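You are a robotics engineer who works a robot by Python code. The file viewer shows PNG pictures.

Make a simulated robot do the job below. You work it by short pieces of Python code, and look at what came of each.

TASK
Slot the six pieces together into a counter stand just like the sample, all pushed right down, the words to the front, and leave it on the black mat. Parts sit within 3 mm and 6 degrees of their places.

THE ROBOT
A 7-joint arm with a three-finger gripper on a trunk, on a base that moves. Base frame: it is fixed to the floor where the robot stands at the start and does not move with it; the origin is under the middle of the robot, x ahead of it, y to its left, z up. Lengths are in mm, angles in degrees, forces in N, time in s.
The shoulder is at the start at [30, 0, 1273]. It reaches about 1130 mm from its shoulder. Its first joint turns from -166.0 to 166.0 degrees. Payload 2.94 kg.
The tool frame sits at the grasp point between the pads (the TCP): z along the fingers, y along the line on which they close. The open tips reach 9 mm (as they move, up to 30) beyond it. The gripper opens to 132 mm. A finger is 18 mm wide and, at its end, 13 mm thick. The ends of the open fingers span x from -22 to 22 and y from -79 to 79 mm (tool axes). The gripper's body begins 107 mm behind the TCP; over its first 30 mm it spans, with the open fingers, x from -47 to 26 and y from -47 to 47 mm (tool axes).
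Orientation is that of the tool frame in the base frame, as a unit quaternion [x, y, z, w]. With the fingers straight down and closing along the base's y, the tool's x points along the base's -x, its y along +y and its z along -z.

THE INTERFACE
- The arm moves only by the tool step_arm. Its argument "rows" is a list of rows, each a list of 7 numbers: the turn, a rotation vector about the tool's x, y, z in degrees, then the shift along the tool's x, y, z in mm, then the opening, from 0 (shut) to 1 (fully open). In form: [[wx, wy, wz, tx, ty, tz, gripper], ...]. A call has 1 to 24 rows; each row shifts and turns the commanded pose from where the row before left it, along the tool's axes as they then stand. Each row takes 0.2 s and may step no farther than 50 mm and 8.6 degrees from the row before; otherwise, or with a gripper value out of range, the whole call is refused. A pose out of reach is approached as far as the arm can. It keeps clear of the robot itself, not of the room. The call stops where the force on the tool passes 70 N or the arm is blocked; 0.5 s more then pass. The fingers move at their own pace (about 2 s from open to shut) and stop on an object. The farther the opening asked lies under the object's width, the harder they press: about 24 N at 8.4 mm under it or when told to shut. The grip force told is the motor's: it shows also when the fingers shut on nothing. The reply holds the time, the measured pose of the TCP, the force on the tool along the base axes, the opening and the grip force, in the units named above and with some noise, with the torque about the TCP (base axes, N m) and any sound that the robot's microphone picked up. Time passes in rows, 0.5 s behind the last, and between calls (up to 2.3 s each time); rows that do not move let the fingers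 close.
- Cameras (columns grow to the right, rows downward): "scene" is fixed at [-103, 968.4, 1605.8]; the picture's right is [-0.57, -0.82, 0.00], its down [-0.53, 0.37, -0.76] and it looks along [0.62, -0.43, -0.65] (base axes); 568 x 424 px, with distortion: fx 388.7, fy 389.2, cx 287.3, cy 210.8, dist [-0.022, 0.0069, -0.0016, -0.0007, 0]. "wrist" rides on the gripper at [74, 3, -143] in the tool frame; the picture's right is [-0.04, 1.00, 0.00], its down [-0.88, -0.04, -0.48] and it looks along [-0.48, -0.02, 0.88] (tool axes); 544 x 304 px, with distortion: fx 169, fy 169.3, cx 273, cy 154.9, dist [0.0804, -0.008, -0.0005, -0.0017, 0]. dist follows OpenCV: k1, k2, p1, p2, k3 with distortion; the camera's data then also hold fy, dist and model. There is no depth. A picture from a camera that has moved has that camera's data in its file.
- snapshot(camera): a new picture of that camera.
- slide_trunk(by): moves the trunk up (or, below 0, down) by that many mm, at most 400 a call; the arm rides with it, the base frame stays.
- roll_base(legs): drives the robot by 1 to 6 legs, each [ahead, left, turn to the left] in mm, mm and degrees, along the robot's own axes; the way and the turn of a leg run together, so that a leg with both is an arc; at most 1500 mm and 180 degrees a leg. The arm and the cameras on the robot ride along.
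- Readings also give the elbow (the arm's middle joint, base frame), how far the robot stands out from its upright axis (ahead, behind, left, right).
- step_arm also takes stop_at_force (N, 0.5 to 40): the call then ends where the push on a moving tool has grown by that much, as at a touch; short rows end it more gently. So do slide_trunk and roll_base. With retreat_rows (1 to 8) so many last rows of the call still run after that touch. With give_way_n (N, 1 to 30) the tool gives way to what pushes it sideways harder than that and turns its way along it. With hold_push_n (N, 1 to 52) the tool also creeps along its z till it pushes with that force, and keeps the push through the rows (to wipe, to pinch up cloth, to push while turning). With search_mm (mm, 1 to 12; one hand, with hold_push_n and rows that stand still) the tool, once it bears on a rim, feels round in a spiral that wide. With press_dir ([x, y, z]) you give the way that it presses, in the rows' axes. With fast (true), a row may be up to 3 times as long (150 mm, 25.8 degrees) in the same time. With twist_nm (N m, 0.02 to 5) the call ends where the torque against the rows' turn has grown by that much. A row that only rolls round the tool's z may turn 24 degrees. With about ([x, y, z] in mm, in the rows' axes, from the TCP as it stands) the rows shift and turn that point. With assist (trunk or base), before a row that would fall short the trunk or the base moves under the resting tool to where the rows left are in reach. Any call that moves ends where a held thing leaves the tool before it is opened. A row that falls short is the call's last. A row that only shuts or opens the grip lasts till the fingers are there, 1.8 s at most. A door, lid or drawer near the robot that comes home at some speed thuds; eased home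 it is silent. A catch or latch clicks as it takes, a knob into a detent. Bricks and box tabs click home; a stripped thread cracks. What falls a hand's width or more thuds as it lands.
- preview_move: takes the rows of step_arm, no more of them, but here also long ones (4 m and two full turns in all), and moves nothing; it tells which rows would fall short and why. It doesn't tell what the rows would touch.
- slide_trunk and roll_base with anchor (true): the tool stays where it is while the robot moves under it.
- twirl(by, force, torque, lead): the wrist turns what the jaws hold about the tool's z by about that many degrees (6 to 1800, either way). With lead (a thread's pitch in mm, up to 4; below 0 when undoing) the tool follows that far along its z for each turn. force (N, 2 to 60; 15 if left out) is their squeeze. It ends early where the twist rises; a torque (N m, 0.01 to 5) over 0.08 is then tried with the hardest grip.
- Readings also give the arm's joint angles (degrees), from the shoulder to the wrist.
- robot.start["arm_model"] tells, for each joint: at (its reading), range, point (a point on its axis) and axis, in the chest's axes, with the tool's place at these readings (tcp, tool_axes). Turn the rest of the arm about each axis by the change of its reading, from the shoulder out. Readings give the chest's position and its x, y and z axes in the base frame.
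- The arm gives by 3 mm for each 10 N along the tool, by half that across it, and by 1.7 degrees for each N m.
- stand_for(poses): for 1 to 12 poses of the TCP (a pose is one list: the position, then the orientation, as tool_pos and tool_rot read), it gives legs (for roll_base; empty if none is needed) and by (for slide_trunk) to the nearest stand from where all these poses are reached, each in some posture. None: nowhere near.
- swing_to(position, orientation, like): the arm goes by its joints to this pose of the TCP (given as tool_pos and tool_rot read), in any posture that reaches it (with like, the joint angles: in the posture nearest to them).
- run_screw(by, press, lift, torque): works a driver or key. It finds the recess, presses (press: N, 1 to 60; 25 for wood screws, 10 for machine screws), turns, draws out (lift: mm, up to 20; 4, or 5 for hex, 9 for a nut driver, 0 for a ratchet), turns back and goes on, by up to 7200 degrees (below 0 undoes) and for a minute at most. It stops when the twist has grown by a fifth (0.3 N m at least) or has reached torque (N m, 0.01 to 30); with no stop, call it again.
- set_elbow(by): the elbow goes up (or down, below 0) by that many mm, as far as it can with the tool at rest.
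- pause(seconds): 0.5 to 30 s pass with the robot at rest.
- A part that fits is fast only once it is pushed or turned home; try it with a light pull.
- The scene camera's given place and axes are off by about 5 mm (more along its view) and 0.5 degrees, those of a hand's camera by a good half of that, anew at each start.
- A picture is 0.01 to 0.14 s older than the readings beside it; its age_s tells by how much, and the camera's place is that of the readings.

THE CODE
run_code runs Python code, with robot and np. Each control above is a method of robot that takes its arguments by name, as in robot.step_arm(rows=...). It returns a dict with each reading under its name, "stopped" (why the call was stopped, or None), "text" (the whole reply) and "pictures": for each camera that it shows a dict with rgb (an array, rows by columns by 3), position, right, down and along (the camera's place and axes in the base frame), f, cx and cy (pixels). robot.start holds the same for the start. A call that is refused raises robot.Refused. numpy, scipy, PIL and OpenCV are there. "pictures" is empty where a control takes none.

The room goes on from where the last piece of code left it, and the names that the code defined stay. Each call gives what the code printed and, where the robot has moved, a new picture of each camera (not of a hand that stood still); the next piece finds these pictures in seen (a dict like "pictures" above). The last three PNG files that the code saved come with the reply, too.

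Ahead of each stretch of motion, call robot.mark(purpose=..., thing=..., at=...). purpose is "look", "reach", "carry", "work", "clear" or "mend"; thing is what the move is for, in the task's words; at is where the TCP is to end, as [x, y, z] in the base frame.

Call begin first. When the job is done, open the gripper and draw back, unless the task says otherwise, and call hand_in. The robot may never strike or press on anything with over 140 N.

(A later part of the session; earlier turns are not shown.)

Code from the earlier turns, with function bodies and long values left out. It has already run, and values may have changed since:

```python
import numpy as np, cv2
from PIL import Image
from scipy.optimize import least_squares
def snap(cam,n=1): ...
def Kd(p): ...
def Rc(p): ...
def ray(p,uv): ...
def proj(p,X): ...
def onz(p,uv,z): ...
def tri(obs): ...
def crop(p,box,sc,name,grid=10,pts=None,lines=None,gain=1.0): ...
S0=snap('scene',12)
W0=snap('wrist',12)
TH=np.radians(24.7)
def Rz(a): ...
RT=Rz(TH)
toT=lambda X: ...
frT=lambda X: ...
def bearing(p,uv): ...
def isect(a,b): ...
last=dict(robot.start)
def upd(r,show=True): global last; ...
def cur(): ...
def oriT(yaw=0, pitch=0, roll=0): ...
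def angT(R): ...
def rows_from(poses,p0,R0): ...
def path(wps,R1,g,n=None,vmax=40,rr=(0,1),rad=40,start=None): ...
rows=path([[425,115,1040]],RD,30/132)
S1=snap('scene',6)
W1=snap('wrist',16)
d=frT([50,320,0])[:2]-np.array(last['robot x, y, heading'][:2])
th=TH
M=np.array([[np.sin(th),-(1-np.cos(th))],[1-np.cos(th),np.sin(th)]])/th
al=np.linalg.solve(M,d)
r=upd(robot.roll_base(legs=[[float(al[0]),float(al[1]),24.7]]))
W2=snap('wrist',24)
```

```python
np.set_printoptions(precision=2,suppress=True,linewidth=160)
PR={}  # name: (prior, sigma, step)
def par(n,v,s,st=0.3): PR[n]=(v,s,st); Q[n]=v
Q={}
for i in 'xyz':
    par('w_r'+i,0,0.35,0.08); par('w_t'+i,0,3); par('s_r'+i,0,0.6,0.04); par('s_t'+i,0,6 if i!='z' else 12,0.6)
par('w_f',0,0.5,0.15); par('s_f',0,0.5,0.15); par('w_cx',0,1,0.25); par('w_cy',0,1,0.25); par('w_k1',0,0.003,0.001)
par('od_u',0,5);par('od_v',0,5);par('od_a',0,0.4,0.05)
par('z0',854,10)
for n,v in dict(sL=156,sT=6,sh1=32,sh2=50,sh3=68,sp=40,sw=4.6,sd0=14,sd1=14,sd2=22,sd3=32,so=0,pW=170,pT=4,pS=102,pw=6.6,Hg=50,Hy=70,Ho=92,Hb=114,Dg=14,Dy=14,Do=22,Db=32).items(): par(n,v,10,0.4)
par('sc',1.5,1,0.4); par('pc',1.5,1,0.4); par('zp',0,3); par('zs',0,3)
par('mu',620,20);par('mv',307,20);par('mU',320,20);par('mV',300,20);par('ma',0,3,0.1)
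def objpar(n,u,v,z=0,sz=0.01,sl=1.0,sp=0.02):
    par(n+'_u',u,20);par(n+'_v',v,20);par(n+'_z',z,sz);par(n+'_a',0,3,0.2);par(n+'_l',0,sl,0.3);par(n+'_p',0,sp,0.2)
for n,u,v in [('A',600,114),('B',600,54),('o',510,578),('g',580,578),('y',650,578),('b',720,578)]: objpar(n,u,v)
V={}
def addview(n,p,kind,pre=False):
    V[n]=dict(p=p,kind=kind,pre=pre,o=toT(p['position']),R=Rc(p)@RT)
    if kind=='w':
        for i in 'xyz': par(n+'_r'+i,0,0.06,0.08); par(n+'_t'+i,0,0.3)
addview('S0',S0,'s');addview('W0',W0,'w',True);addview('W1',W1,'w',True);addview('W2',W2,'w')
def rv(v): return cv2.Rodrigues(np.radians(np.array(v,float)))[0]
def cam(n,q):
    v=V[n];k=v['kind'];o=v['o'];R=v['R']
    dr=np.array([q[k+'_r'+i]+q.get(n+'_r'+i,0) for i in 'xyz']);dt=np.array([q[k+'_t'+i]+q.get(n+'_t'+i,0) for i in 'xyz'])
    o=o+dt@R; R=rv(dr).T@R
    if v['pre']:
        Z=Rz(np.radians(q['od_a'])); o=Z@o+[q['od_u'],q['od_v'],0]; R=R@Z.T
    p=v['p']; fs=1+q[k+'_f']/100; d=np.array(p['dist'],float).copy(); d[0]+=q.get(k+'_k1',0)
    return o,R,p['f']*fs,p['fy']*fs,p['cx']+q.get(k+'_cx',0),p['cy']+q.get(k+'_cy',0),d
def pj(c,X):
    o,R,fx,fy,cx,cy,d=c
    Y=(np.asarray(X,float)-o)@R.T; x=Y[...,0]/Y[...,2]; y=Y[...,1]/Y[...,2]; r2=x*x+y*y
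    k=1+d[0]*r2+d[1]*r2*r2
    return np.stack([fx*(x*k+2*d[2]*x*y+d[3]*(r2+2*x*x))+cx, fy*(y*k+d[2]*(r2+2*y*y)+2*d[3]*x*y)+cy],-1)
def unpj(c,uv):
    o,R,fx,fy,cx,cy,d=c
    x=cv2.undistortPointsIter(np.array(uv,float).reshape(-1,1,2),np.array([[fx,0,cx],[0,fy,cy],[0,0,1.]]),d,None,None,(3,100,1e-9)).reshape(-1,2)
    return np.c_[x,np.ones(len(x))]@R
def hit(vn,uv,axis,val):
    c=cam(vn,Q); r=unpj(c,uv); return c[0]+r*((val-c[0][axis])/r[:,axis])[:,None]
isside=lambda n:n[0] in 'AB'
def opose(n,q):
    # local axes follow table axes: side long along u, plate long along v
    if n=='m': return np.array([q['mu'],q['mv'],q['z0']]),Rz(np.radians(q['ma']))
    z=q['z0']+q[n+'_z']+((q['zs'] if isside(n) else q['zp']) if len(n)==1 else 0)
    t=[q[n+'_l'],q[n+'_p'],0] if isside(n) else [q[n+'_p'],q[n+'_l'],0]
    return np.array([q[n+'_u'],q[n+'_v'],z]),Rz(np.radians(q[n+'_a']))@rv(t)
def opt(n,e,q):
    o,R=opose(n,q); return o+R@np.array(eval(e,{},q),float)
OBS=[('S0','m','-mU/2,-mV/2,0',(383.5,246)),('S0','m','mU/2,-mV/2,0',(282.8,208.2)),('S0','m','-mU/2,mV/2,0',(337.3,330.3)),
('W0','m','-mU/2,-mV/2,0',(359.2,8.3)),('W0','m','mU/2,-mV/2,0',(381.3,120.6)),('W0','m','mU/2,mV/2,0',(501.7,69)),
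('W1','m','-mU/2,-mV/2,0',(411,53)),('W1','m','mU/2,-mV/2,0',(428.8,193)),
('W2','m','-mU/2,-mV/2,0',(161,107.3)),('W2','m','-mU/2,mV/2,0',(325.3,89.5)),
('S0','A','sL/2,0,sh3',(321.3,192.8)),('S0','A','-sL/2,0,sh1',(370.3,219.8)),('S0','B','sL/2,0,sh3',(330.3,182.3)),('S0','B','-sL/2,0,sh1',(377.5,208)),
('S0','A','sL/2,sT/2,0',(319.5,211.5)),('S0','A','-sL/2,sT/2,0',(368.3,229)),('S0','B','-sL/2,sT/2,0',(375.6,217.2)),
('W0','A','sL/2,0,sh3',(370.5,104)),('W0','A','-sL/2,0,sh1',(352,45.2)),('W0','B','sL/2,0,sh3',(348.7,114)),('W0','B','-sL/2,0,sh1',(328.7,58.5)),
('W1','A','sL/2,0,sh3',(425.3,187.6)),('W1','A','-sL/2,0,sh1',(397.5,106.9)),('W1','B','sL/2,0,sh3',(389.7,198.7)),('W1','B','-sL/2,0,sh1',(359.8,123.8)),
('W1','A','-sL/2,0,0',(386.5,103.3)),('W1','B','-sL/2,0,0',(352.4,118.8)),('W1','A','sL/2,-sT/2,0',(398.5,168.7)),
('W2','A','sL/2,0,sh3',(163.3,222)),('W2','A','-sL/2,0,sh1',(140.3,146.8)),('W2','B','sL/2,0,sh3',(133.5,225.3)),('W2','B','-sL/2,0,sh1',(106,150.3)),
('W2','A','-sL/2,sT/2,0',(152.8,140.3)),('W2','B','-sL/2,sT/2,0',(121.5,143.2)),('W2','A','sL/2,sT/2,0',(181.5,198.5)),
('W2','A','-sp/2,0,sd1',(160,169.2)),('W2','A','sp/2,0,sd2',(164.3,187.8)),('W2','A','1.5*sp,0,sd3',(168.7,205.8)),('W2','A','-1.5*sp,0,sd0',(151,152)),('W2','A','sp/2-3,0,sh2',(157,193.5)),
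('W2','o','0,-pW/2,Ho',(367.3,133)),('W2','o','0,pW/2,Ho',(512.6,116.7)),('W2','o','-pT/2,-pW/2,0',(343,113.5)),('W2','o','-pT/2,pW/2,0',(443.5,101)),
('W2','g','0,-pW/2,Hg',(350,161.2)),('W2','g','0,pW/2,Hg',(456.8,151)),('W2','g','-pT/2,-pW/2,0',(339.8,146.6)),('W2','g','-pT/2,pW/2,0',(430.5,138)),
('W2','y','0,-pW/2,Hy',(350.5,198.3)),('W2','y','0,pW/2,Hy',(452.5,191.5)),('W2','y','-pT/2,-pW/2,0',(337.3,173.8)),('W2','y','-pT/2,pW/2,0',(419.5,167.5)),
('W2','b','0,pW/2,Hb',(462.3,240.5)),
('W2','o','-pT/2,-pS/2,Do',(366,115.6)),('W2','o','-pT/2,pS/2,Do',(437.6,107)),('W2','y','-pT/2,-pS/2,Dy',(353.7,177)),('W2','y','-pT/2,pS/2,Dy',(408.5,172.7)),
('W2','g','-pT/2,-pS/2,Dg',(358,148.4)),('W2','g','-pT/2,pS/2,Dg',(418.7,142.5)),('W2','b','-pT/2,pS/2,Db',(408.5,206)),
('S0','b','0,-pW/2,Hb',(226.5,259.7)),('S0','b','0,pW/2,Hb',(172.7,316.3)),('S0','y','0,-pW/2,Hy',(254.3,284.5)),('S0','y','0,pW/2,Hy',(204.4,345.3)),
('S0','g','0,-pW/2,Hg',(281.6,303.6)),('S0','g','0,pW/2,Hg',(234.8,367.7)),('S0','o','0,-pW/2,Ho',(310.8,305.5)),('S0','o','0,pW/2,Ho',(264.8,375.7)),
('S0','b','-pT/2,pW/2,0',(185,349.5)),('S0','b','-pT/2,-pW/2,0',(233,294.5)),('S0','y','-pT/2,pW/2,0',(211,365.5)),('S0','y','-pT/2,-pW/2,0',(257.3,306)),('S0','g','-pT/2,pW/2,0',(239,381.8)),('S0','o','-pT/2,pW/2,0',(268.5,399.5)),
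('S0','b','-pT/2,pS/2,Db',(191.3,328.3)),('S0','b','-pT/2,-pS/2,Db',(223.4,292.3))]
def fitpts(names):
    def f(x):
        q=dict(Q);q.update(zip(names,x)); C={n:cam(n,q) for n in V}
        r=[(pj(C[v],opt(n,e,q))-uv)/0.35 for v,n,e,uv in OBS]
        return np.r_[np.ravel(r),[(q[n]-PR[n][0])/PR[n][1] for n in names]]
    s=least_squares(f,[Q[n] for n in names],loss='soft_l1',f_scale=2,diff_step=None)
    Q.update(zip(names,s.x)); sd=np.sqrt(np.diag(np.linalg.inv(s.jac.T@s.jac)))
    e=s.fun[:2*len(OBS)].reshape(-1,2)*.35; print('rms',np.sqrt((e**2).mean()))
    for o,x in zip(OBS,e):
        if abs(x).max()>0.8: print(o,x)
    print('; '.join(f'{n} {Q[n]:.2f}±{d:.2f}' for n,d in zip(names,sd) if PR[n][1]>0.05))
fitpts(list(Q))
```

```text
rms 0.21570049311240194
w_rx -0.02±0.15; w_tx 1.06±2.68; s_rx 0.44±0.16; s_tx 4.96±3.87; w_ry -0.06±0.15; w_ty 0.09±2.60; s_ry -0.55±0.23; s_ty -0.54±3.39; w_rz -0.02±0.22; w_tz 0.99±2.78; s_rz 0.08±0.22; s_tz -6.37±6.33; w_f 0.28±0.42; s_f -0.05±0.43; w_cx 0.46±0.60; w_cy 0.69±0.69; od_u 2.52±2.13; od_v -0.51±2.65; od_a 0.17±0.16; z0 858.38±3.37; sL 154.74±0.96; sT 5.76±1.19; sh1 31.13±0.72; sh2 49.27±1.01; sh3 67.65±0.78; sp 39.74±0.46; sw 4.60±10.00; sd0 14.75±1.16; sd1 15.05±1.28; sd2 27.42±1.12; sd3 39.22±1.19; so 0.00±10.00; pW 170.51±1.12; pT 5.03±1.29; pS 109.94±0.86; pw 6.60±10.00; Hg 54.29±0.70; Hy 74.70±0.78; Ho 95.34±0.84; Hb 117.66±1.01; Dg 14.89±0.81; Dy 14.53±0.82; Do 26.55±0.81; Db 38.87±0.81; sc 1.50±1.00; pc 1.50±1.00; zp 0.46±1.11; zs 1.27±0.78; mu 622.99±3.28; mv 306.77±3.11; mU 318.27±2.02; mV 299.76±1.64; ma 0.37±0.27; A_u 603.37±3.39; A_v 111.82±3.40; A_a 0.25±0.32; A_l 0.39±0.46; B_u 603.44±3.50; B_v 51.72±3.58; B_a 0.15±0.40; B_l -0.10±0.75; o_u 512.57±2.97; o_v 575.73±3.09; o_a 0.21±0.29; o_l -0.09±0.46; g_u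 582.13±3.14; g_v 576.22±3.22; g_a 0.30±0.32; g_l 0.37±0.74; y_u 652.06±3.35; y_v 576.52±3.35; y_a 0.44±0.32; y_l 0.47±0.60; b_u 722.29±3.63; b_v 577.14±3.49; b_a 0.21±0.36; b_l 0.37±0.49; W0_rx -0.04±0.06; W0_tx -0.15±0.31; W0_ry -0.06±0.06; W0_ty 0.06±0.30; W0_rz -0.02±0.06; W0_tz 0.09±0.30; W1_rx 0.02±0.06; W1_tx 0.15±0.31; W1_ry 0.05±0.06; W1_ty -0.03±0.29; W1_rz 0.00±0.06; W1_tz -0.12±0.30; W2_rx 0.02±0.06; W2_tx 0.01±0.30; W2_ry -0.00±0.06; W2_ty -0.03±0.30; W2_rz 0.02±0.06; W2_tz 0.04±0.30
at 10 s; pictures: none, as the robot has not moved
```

```python
import scipy.sparse as sps, time
from scipy.sparse.linalg import splu
def profile(n,q):
    # returns (a,h) of shaped edge with a rising, flat level, thickness, axis of a
    if n=='m': return np.array([[-q['mU']/2,0],[q['mU']/2,0]]),-0.02,q['mV'],0
    if isside(n):
        L=q['sL']/2;w=q['sw']/2;c=q['sc'];hs=[q['sh1'],q['sh1'],q['sh2'],q['sh3'],q['sh3']]
        P=[(-L,hs[0])]
        for i in range(4):
            a=(i-1.5)*q['sp']+q['so'];d=q['sd%d'%i]
            P+=[(a-w-c,hs[i]),(a-w-1e-3,hs[i]-c*q['cr']),(a-w,d),(a+w,d),(a+w+1e-3,hs[i+1]-c*q['cr']),(a+w+c,hs[i+1])]
        P.append((L,hs[4])); return np.array(P),0.,q['sT'],0
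    L=q['pW']/2;w=q['pw']/2;c=q['pc'];d=q['D'+n[0]];P=[(-L,0)]
    for a in(-q['pS']/2,q['pS']/2): P+=[(a-w-c,0),(a-w-1e-3,c*q['cr']),(a-w,d),(a+w,d),(a+w+1e-3,c*q['cr']),(a+w+c,0)]
    P.append((L,0)); return np.array(P),q['H'+n[0]],q['pT'],1
par('cr',1.5,0.7)
def verts(n,q):
    P,fl,T,ax=profile(n,q); P=np.r_[P,[[P[-1,0],fl],[P[0,0],fl]]]; N=len(P)
    X=np.zeros((2*N,3));X[:,ax]=np.tile(P[:,0],2);X[:,2]=np.tile(P[:,1],2);X[:N,1-ax]=-T/2;X[N:,1-ax]=T/2
    o,R=opose(n,q); return X@R.T+o
def edges(N):
    E=[]
    for i in range(N):
        j=(i+1)%N;E+=[(i,j,0,2+i),(N+i,N+j,1,2+i),(i,N+i,2+i,2+(i-1)%N)]
    return E
SS=5
def seg(a,b,n=8): return a+(b-a)*np.linspace(0,1,n)[:,None]
def cast(n,q,o,D,c=None,box=None,lab=None,dep=None,base=0):
    P,fl,T,ax=profile(n,q);PP=np.r_[P,[[P[-1,0],fl],[P[0,0],fl]]];N=len(PP)
    oo,R=opose(n,q);ol=(o-oo)@R; X=verts(n,q); sg=1 if P[0,1]>fl else -1
    def sub(idx):
        if c is None: return (slice(None),)
        uv=pj(c,np.concatenate([seg(X[a],X[b]) for a,b in zip(idx,np.roll(idx,1))]))
        lo=np.maximum(np.floor((uv.min(0)-box[:2]-.5)*SS),0).astype(int);hi=np.maximum(np.ceil((np.minimum(uv.max(0),1e4)-box[:2]+1.5)*SS),0).astype(int)
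        return (slice(lo[1],hi[1]),slice(lo[0],hi[0]))
    for k,s in((0,-1),(1,1)):
        if s*ol[1-ax]<=T/2: continue
        sl=sub(np.arange(N)+k*N);d=D[sl]@R
        if d.size==0: continue
        t=(s*T/2-ol[1-ax])/(d[...,1-ax]+1e-12);a=ol[ax]+t*d[...,ax];h=ol[2]+t*d[...,2]
        m=(t>0)&(a>P[0,0])&(a<P[-1,0])&(sg*(h-fl)>0)&(sg*(np.interp(a,P[:,0],P[:,1])-h)>0)&(t<dep[sl])
        lab[sl][m]=base+k;dep[sl][m]=t[m]
    for i in range(N):
        j=(i+1)%N;e=PP[j]-PP[i];l=np.linalg.norm(e);e=e/l;nn=sg*np.array([-e[1],e[0]]);o2=ol[[ax,2]]-PP[i]
        if o2@nn<=0: continue
        sl=sub(np.array([i,j,N+j,N+i]));d=D[sl]@R
        if d.size==0: continue
        d2=d[...,[ax,2]];t=-(o2@nn)/(d2@nn+1e-12);a=o2@e+t*(d2@e)
        m=(t>0)&(a>=0)&(a<=l)&(abs(ol[1-ax]+t*d[...,1-ax])<=T/2)&(t<dep[sl])
        lab[sl][m]=base+2+i;dep[sl][m]=t[m]
PSF={'w':[0.6,0.4,1.3],'s':[0.6,0.4,1.3]}
def blurds(m,k):
    s1,am,s2=PSF[k]
    a=cv2.GaussianBlur(m,(0,0),s1*SS)[SS//2::SS,SS//2::SS]
    return (1+am)*a-am*cv2.GaussianBlur(a,(0,0),np.sqrt(s2**2-s1**2))
def psf(r2,k):
    s1,am,s2=PSF[k]; return (1+am)*np.exp(-r2/2/s1**2)/(2*np.pi*s1**2)-am*np.exp(-r2/2/s2**2)/(2*np.pi*s2**2)
def boxpts(lo,hi): return np.array([[x,y,z] for x in(lo[0],hi[0]) for y in(lo[1],hi[1]) for z in(lo[2],hi[2])],float)
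def hullmask(M,uv):
    cv2.fillConvexPoly(M,cv2.convexHull(np.round(np.clip(uv,-3000,3000)).astype(np.int32)),1)
# nominal wrist camera in the tool frame
_p,_R=cur(); WO=_R.T@(W2['position']-_p); WR=Rc(W2)@_R
TIP=28.
def toolcam(q):
    dr=[q['w_r'+i] for i in 'xyz'];dt=np.array([q['w_t'+i] for i in 'xyz']); c=cam('W2',q)
    return (WO+dt@WR,rv(dr).T@WR)+c[2:]
def handmask(w):
    M=np.zeros((304,544),np.uint8);c=toolcam(Q);h=w/2
    cv2.fillPoly(M,[np.array([(60,304),(100,268),(168,257),(182,241),(345,238),(350,227),(380,226),(410,254),(445,272),(470,304)])],1)
    for s,xr in((-1,10),(1,23)):
        hullmask(M,pj(c,boxpts((-xr,s*h,-45),(xr,s*(h+15),TIP))))
        hullmask(M,pj(c,np.r_[boxpts((-xr,s*h,-48),(xr,s*(h+20),-30)),boxpts((-xr,s*h,0),(xr,s*(h+15),10))]))
        hullmask(M,pj(c,np.r_[boxpts((-xr,s*(h+2),-48),(xr,s*(h+19),-40)),boxpts((-xr,s*21,-108),(xr,s*42,-100))]))
    return M
def viewmask(vn):
    v=V[vn];c=cam(vn,Q);M=np.zeros(v['p']['rgb'].shape[:2],np.uint8)
    if v['kind']=='w' and v.get('w') is not None: M|=handmask(v['w'])
    for n in v['objs']:
        o,R=opose(n,Q)
        if n[0] in 'ogyb':
            H=Q['H'+n[0]];tw=62 if n[0]=='b' else 45
            hullmask(M,pj(c,boxpts((-2.5,-tw,H-25),(-2.5,tw,H-8))@R.T+o))
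        if len(n)==1 and n!='m':
            hullmask(M,pj(c,(boxpts((-16,-12,0),(16,12,13)) if isside(n) else boxpts((-12,-22,0),(0,22,13)))@R.T+o))
    for poly in v.get('polys',[]): cv2.fillPoly(M,[np.array(poly,np.int32)],1)
    return cv2.dilate(M,np.ones((3,3),np.uint8))
def linview(vn,names,G=7):
    v=V[vn];k=v['kind'];c=cam(vn,Q);I=v['p']['rgb'];Hh,Ww=I.shape[:2];objs=v['objs']
    XV={n:verts(n,Q) for n in objs};S=[]
    for oi,n in enumerate(objs):
        X=XV[n];rows=[]
        for a,b,f1,f2 in edges(len(X)//2):
            Y=seg(X[a],X[b]);L=np.linalg.norm(X[a]-X[b])*c[2]*1.5/max(((Y-c[0])@c[1][2]).min(),80);m=int(L/0.5)+1
            t=(np.arange(m)+.5)/m;rows.append(np.c_[np.full(m,a),np.full(m,b),t,np.full(m,.5/m)])
        r=np.concatenate(rows);a=r[:,0].astype(int);b=r[:,1].astype(int);t=r[:,2:3];h=r[:,3:4]
        Y=X[a]+(X[b]-X[a])*t;Yc=(Y-c[0])@c[1].T;uv=pj(c,Y)
        ok=(Yc[:,2]>20)&(np.hypot(Yc[:,0],Yc[:,1])<1.9*Yc[:,2])&(uv[:,0]>-2)&(uv[:,0]<Ww+1)&(uv[:,1]>-2)&(uv[:,1]<Hh+1)
        if not ok.any(): continue
        a,b,t,h,Y,uv,z=a[ok],b[ok],t[ok],h[ok],Y[ok],uv[ok],Yc[ok,2]
        tg=pj(c,Y+(X[b]-X[a])*h)-pj(c,Y-(X[b]-X[a])*h);ln=np.linalg.norm(tg,axis=1)+1e-12;nr=np.c_[-tg[:,1],tg[:,0]]/ln[:,None]
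        LB=[];DP=[]
        for s in(1,-1):
            D=unpj(c,uv+s*0.01*nr);lab=np.zeros(len(D),int);dep=np.full(len(D),1e9)
            for oj,m in enumerate(objs): cast(m,Q,c[0],D,lab=lab,dep=dep,base=1+40*oj)
            LB.append(lab);DP.append(dep)
        ok=(LB[0]!=LB[1])&(np.minimum(*DP)>z-1.5)&(((LB[0]-1)//40==oi)|((LB[1]-1)//40==oi))
        S.append(dict(n=n,a=a[ok],b=b[ok],t=t[ok],uv=uv[ok],nr=nr[ok],ln=ln[ok],lp=LB[0][ok],lm=LB[1][ok]))
    cat=lambda key:np.concatenate([s[key] for s in S]);uv,nr,ln,lp,lm=map(cat,('uv','nr','ln','lp','lm'))
    box=np.r_[np.floor(uv.min(0))-7,np.ceil(uv.max(0))+8].astype(int);w,h=box[2:]-box[:2]
    gx,gy=np.meshgrid(np.arange(box[0],box[2]),np.arange(box[1],box[3]))
    D=cv2.resize(unpj(c,np.c_[gx.ravel(),gy.ravel()]).reshape(h,w,3),None,fx=SS,fy=SS,interpolation=cv2.INTER_LINEAR)
    lab=np.zeros(D.shape[:2],np.int16);dep=np.full(D.shape[:2],1e9)
    for oj,m in enumerate(objs): cast(m,Q,c[0],D,c,box,lab,dep,1+40*oj)
    use=np.zeros((h,w),np.uint8);ij=np.round(uv-box[:2]).astype(int);use[ij[:,1],ij[:,0]]=1
    use=cv2.dilate(use,cv2.getStructuringElement(cv2.MORPH_ELLIPSE,(7,7)))>0
    use&=(gx>0)&(gx<Ww-1)&(gy>0)&(gy<Hh-1);use&=viewmask(vn)[gy.clip(0,Hh-1),gx.clip(0,Ww-1)]==0
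    pid=np.full((h,w),-1);NP=use.sum();pid[use]=np.arange(NP);y=I[gy[use],gx[use]].astype(float)
    GW=w//G+3;GH=h//G+3
    def hats(l,x,y):
        x=x/G;y=y/G;i=np.floor(x).astype(int);j=np.floor(y).astype(int);a=x-i;b=y-j;k0=l*GW*GH+j*GW+i
        return np.stack([k0,k0+1,k0+GW,k0+GW+1],1),np.stack([(1-a)*(1-b),a*(1-b),(1-a)*b,a*b],1)
    from scipy.ndimage import find_objects
    rr=[];cc=[];vv=[]
    for l,sl in enumerate(find_objects(lab+1)):
        if sl is None: continue
        y0=max(sl[0].start//SS-5,0);y1=min(sl[0].stop//SS+6,h);x0=max(sl[1].start//SS-5,0);x1=min(sl[1].stop//SS+6,w)
        A=blurds((lab[y0*SS:y1*SS,x0*SS:x1*SS]==l).astype(np.float32),k)
        jj,ii=np.nonzero((abs(A)>5e-4)&use[y0:y1,x0:x1]);K,Wt=hats(l,ii+x0,jj+y0)
        rr.append(np.repeat(pid[jj+y0,ii+x0],4));cc.append(K.ravel());vv.append((Wt*A[jj,ii][:,None]).ravel())
    rr,cc,vv=map(np.concatenate,(rr,cc,vv));keys,ci=np.unique(cc,return_inverse=True);NK=len(keys)
    B=sps.csr_matrix((vv,(rr,ci)),shape=(NP,NK));Rg=sps.identity(NK)*1e-4
    for dk in(1,GW):
        j=np.searchsorted(keys,keys+dk).clip(0,NK-1);i=np.nonzero(keys[j]==keys+dk)[0];j=j[i];m=len(i)
        wt=np.where(keys[i]<GW*GH,0.25,0.7)
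        Dm=sps.csr_matrix((np.r_[wt,-wt],(np.r_[np.arange(m),np.arange(m)],np.r_[i,j])),shape=(m,NK));Rg=Rg+Dm.T@Dm
    Ba=abs(B);c0=(Ba.T@y+1e-9*80)/(np.asarray(Ba.sum(0)).T+1e-9);lam=0.01
    wt=np.ones(NP)
    for it in range(3):
        BW=B.T.multiply(wt).tocsr();lu=splu((BW@B+Rg+lam*sps.identity(NK)).tocsc());C=lu.solve(BW@y+lam*c0);res=y-B@C
        e2=(res**2).mean(1)
        if it<2: s2=max(np.percentile(e2,85),4);wt=1/(1+e2/(2*s2))
    def col(l):
        K,Wt=hats(l,uv[:,0]-box[0],uv[:,1]-box[1]);j=np.searchsorted(keys,K).clip(0,NK-1);Wt=Wt*(keys[j]==K)
        return (C[j]*Wt[...,None]).sum(1)/(Wt.sum(1)[:,None]+1e-9),Wt.sum(1)>1e-3
    (cm,o1),(cp,o2)=col(lm),col(lp);dC=(cm-cp)*(ln*o1*o2)[:,None]
    ox,oy=[a.ravel() for a in np.meshgrid(np.arange(-3,4),np.arange(-3,4))]
    px=ij[:,:1]+ox;py=ij[:,1:]+oy;pp=pid[py,px];kw=psf((px+box[0]-uv[:,:1])**2+(py+box[1]-uv[:,1:])**2,k);ok=pp>=0
    A=sps.csr_matrix((kw[ok],(pp[ok],np.nonzero(ok)[0])),shape=(NP,len(uv)))
    J=[];act=[]
    for i,nm in enumerate(names):
        pre=nm.split('_')[0] if '_' in nm else None
        if pre is not None and pre not in objs and pre not in(vn,k) and not(pre=='od' and v['pre']): continue
        q=dict(Q);st=PR[nm][2]*0.01;q[nm]+=st;c2=cam(vn,q);Y=[]
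        for s in S:
            X=verts(s['n'],q) if pre in(None,s['n']) else XV[s['n']];Y.append(X[s['a']]+(X[s['b']]-X[s['a']])*s['t'])
        d=((pj(c2,np.concatenate(Y))-uv)*nr).sum(1)/st
        if abs(d).max()>1e-7: J.append(d);act.append(i)
    Hs=np.zeros((len(names),)*2);g=np.zeros(len(names));var=(wt*e2).sum()/wt.sum()
    if act:
        J=np.array(J).T
        for ch in range(3):
            Jc=A@(J*dC[:,ch:ch+1]);U=BW@Jc
            Hs[np.ix_(act,act)]+=(Jc.T*wt)@Jc-U.T@lu.solve(U);g[act]+=Jc.T@(wt*res[:,ch])
    out=np.zeros((Hh,Ww,3));out[gy[use],gx[use]]=B@C;rs=np.zeros((Hh,Ww,3));rs[gy[use],gx[use]]=128+res*5
    v['syn']=out;v['res']=rs;v['uv']=uv
    sc=1/(var*30)
    return Hs*sc,g*sc,np.sqrt(var)
EXTRA=[]  # functions q -> residual vector
def refine(views,names,it=5,show=None,quiet=False):
    for i in range(it):
        H=np.diag([1/PR[n][1]**2 for n in names]);g=np.array([(PR[n][0]-Q[n])/PR[n][1]**2 for n in names]);rs=[]
        for vn in views:
            a,b,r=linview(vn,names);H+=a;g+=b;rs.append(r)
        for f in EXTRA:
            r0=np.array(f(Q));J=np.zeros((len(r0),len(names)))
            for j,n in enumerate(names):
                x=Q[n];Q[n]=x+1e-4;J[:,j]=(np.array(f(Q))-r0)/1e-4;Q[n]=x
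            H+=J.T@J;g-=J.T@r0
        d=np.linalg.solve(H,g)
        for n,x in zip(names,d): Q[n]+=x
        for n in('sc','pc','cr'): Q[n]=max(Q[n],0.2)
        if not quiet and(i==0 or i==it-1): print(i,np.round(rs,2),'step',np.round(abs(d).max(),2))
    global COV,CN
    COV=np.linalg.inv(H);CN=list(names);sd=np.sqrt(np.diag(COV))
    if not quiet: print('; '.join(f'{n} {Q[n]:.2f}±{s:.2f}' for n,s in zip(names,sd) if (show(n) if show else PR[n][1]>0.05 and n[0]!='W')))
def overlay(vn,box,sc,name,gain=1.3):
    crop(V[vn]['p'],box,sc,name,gain=gain);im=np.array(Image.open(name))
    for u,v in V[vn]['uv']:
        x=int(round((u-box[0]+.5)*sc-.5));y=int(round((v-box[1]+.5)*sc-.5))
        if 0<=x<im.shape[1] and 0<=y<im.shape[0]: im[y,x]=(255,0,255)
    Image.fromarray(im).save(name)
V['S0']['objs']=list('mABogyb');V['W0']['objs']=list('mAB');V['W1']['objs']=list('mAB');V['W2']['objs']=list('mABogyb')
V['W1']['w']=V['W2']['w']=30;V['W0']['polys']=[[(320,95),(356,120),(340,125),(315,105)]]
t=time.time();refine(['S0','W0','W1','W2'],list(Q),4);print(time.time()-t)
M=viewmask('W2');im=W2['rgb'].copy();im[M>0]=im[M>0]*.7+[60,0,60]
Image.fromarray(np.clip(np.vstack([im[80:260],V['W2']['syn'][80:260],V['W2']['res'][80:260]]),0,255).astype(np.uint8)).resize((1632,1620),Image.NEAREST).save('a.png')
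```

```text
0 [3.   2.31 2.68 2.85] step 1.76
3 [2.62 2.07 2.13 2.45] step 0.2
w_rx 0.04±0.06; w_tx 0.92±2.57; s_rx 0.49±0.04; s_tx 5.78±2.98; w_ry -0.00±0.11; w_ty 0.03±2.53; s_ry -0.66±0.17; s_ty -0.85±2.65; w_rz -0.10±0.17; w_tz 1.35±2.70; s_rz 0.06±0.14; s_tz -8.89±4.50; w_f -0.14±0.19; s_f 0.13±0.29; w_cx -0.02±0.21; w_cy -0.22±0.22; od_u 1.88±1.76; od_v -0.21±1.64; od_a 0.01±0.08; z0 860.07±2.81; sL 156.07±0.44; sT 5.36±0.03; sh1 31.86±0.12; sh2 49.96±0.15; sh3 67.89±0.18; sp 39.99±0.11; sw 5.23±0.10; sd0 15.15±0.26; sd1 15.15±9.74; sd2 28.29±0.37; sd3 40.12±0.44; so 0.14±0.07; pW 170.55±0.55; pT 5.17±0.05; pS 110.30±0.38; pw 5.62±0.23; Hg 54.28±0.37; Hy 74.63±0.33; Ho 94.59±0.38; Hb 117.71±0.40; Dg 14.54±0.83; Dy 15.16±0.40; Do 27.08±0.59; Db 38.82±0.46; sc 1.58±0.10; pc 1.18±0.32; zp 0.29±0.29; zs -0.08±0.13; mu 624.23±2.68; mv 307.26±2.81; mU 320.29±0.89; mV 300.43±0.81; ma 0.36±0.21; A_u 605.24±2.91; A_v 111.90±2.88; A_a 0.37±0.21; A_l -0.02±0.10; B_u 605.52±3.01; B_v 51.84±2.93; B_a 0.41±0.21; B_l -0.00±0.11; o_u 512.35±2.58; o_v 576.88±2.72; o_a 0.39±0.20; o_l 0.13±0.09; g_u 582.49±2.61; g_v 577.38±2.80; g_a 0.38±0.21; g_l 0.31±0.27; y_u 652.53±2.64; y_v 577.75±2.89; y_a 0.35±0.21; y_l 0.24±0.15; b_u 723.11±2.69; b_v 578.10±3.00; b_a 0.30±0.21; b_l -0.12±0.14; cr 1.59±0.15
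4.346572160720825
at 10 s; pictures: a.png
```

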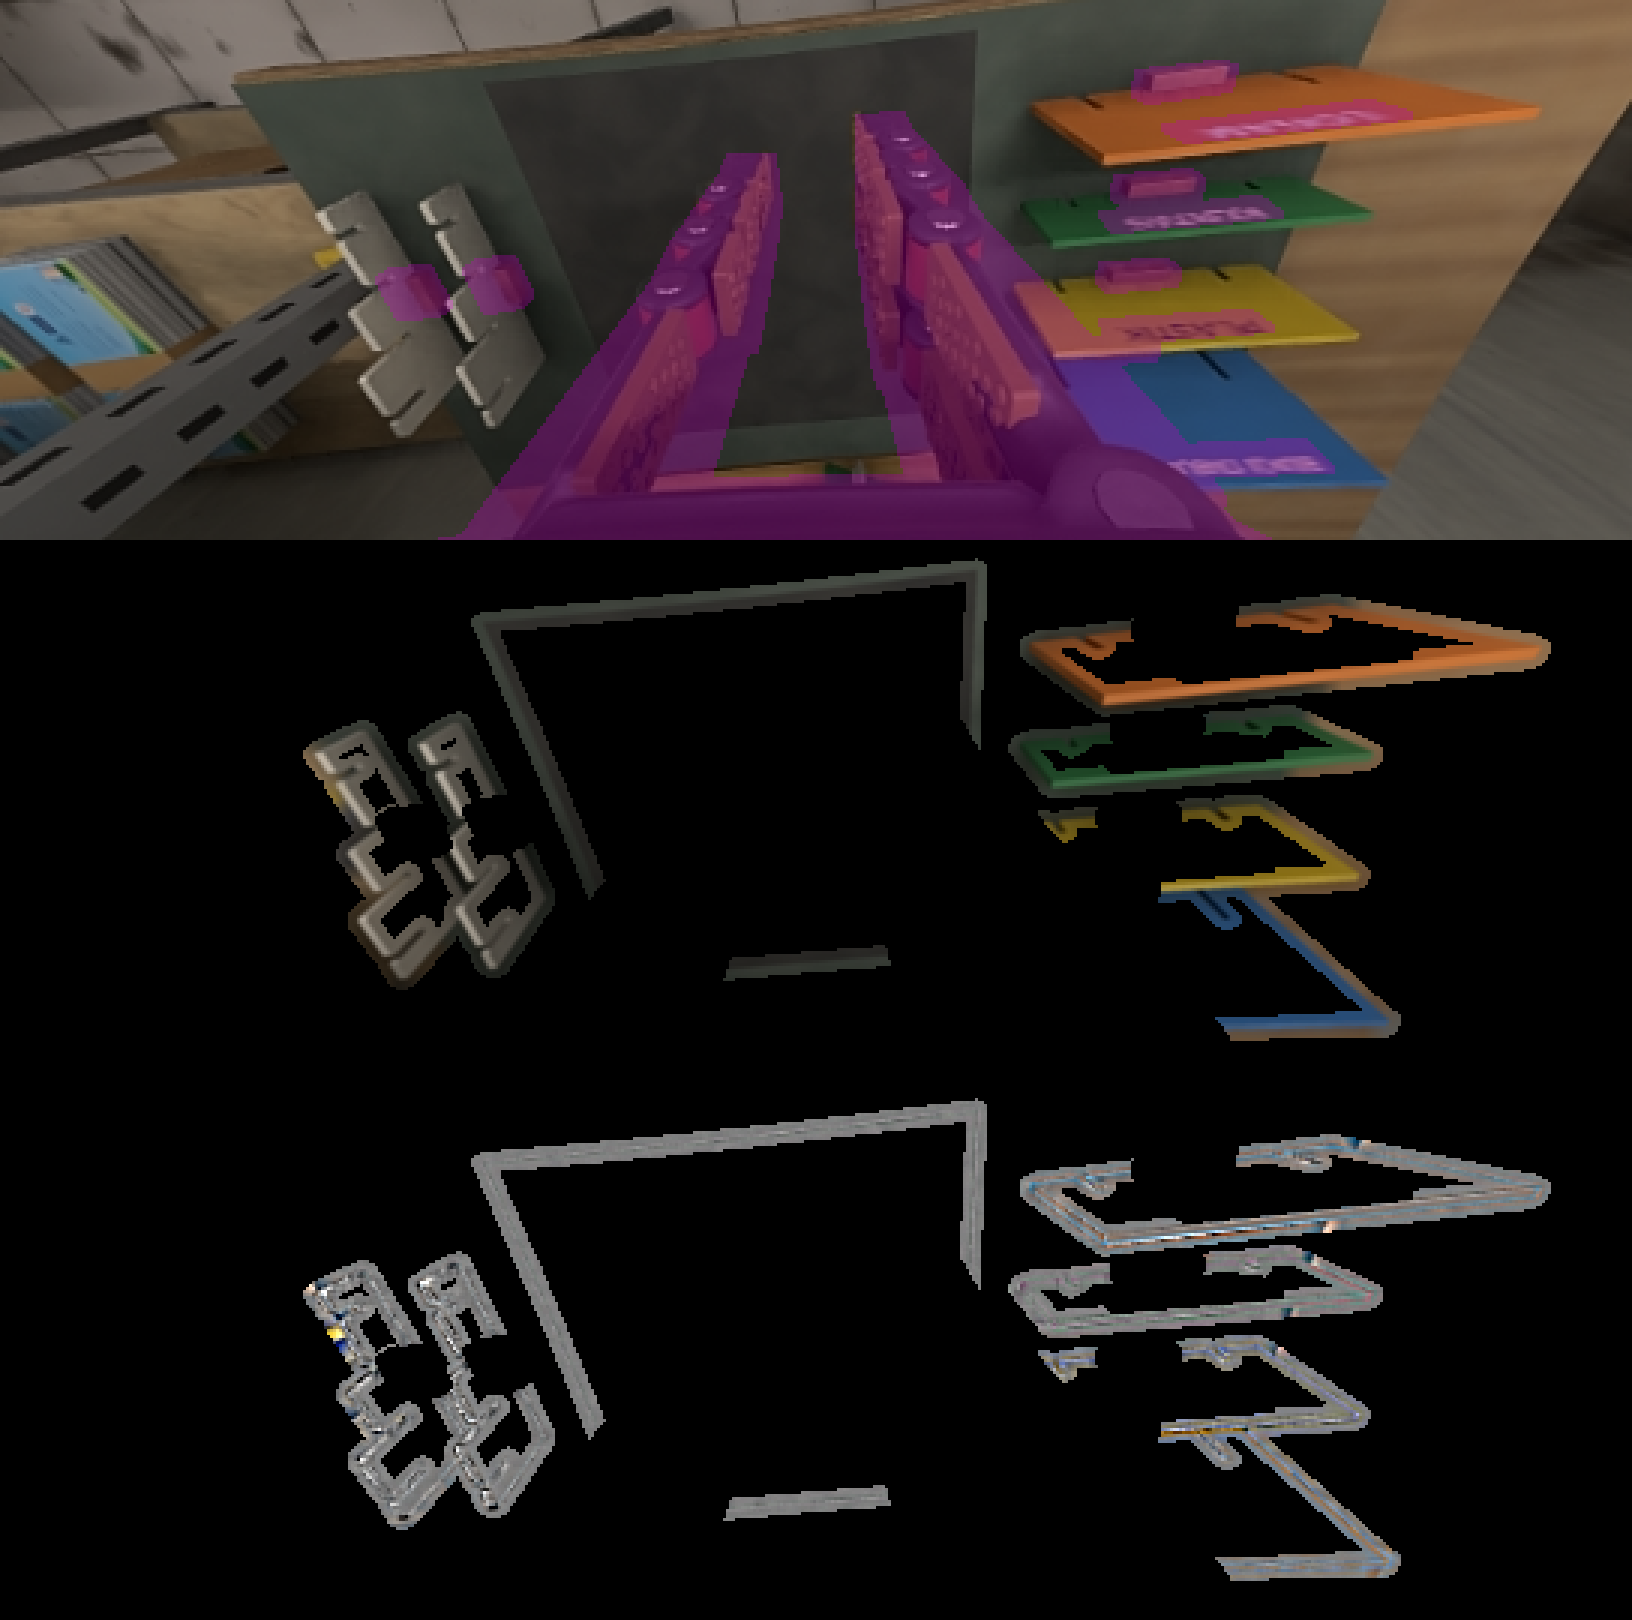

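```python
_lin=linview
PS={'wY':[0.6,0.4,1.3],'wC':[0.9,0.0,1.5],'sY':[0.6,0.4,1.3],'sC':[0.9,0.0,1.5]}
def linmode(vn,names,mode):
    v=V[vn];p=v['p'];I=p['rgb'];Y=I@[.299,.587,.114]
    J=np.dstack([Y,Y,Y]) if mode=='Y' else I-Y[...,None]+100
    v['p']=dict(p,rgb=J);PSF[v['kind']]=PS[v['kind']+mode]
    try: return _lin(vn,names)
    finally: v['p']=p
for vn in('W2','S0'):
    k=V[vn]['kind']
    for mode,g1,g2 in(('Y',[.5,.6,.7,.8],[0,.3,.6,1.]),('C',[.8,1.,1.15],[0,.3])):
        R={}
        for a in g1:
            for b in g2:
                PS[k+mode][:2]=[a,b];R[(a,b)]=linmode(vn,[],mode)[2]
        bb=min(R,key=R.get);PS[k+mode][:2]=list(bb);print(k,mode,bb,{kk:round(float(x),2) for kk,x in R.items()})
def linview(vn,names):
    b=linmode(vn,names,'C');a=linmode(vn,names,'Y');return a[0]+.4*b[0],a[1]+.4*b[1],a[2]
crop(W2,(200,105,360,245),9,'a.png',gain=1.6)
crop(W0,(80,125,220,270),9,'b.png',gain=1.6)
crop(W0,(325,110,470,260),9,'c.png',gain=1.6)
```

```text
w Y (0.5, 0.6) {(0.5, 0): 1.98, (0.5, 0.3): 1.76, (0.5, 0.6): 1.7, (0.5, 1.0): 1.75, (0.6, 0): 2.28, (0.6, 0.3): 2.03, (0.6, 0.6): 1.89, (0.6, 1.0): 1.84, (0.7, 0): 2.64, (0.7, 0.3): 2.37, (0.7, 0.6): 2.19, (0.7, 1.0): 2.06, (0.8, 0): 3.0, (0.8, 0.3): 2.74, (0.8, 0.6): 2.55, (0.8, 1.0): 2.38}
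w C (1.15, 0) {(0.8, 0): 0.74, (0.8, 0.3): 0.85, (1.0, 0): 0.56, (1.0, 0.3): 0.63, (1.15, 0): 0.51, (1.15, 0.3): 0.52}
s Y (0.5, 0.3) {(0.5, 0): 2.06, (0.5, 0.3): 1.92, (0.5, 0.6): 1.94, (0.5, 1.0): 2.06, (0.6, 0): 2.34, (0.6, 0.3): 2.1, (0.6, 0.6): 2.01, (0.6, 1.0): 2.01, (0.7, 0): 2.72, (0.7, 0.3): 2.45, (0.7, 0.6): 2.26, (0.7, 1.0): 2.16, (0.8, 0): 3.13, (0.8, 0.3): 2.85, (0.8, 0.6): 2.65, (0.8, 1.0): 2.47}
s C (1.15, 0) {(0.8, 0): 0.8, (0.8, 0.3): 0.93, (1.0, 0): 0.57, (1.0, 0.3): 0.66, (1.15, 0): 0.47, (1.15, 0.3): 0.5}
at 10 s; pictures: a.png, b.png, c.png
```

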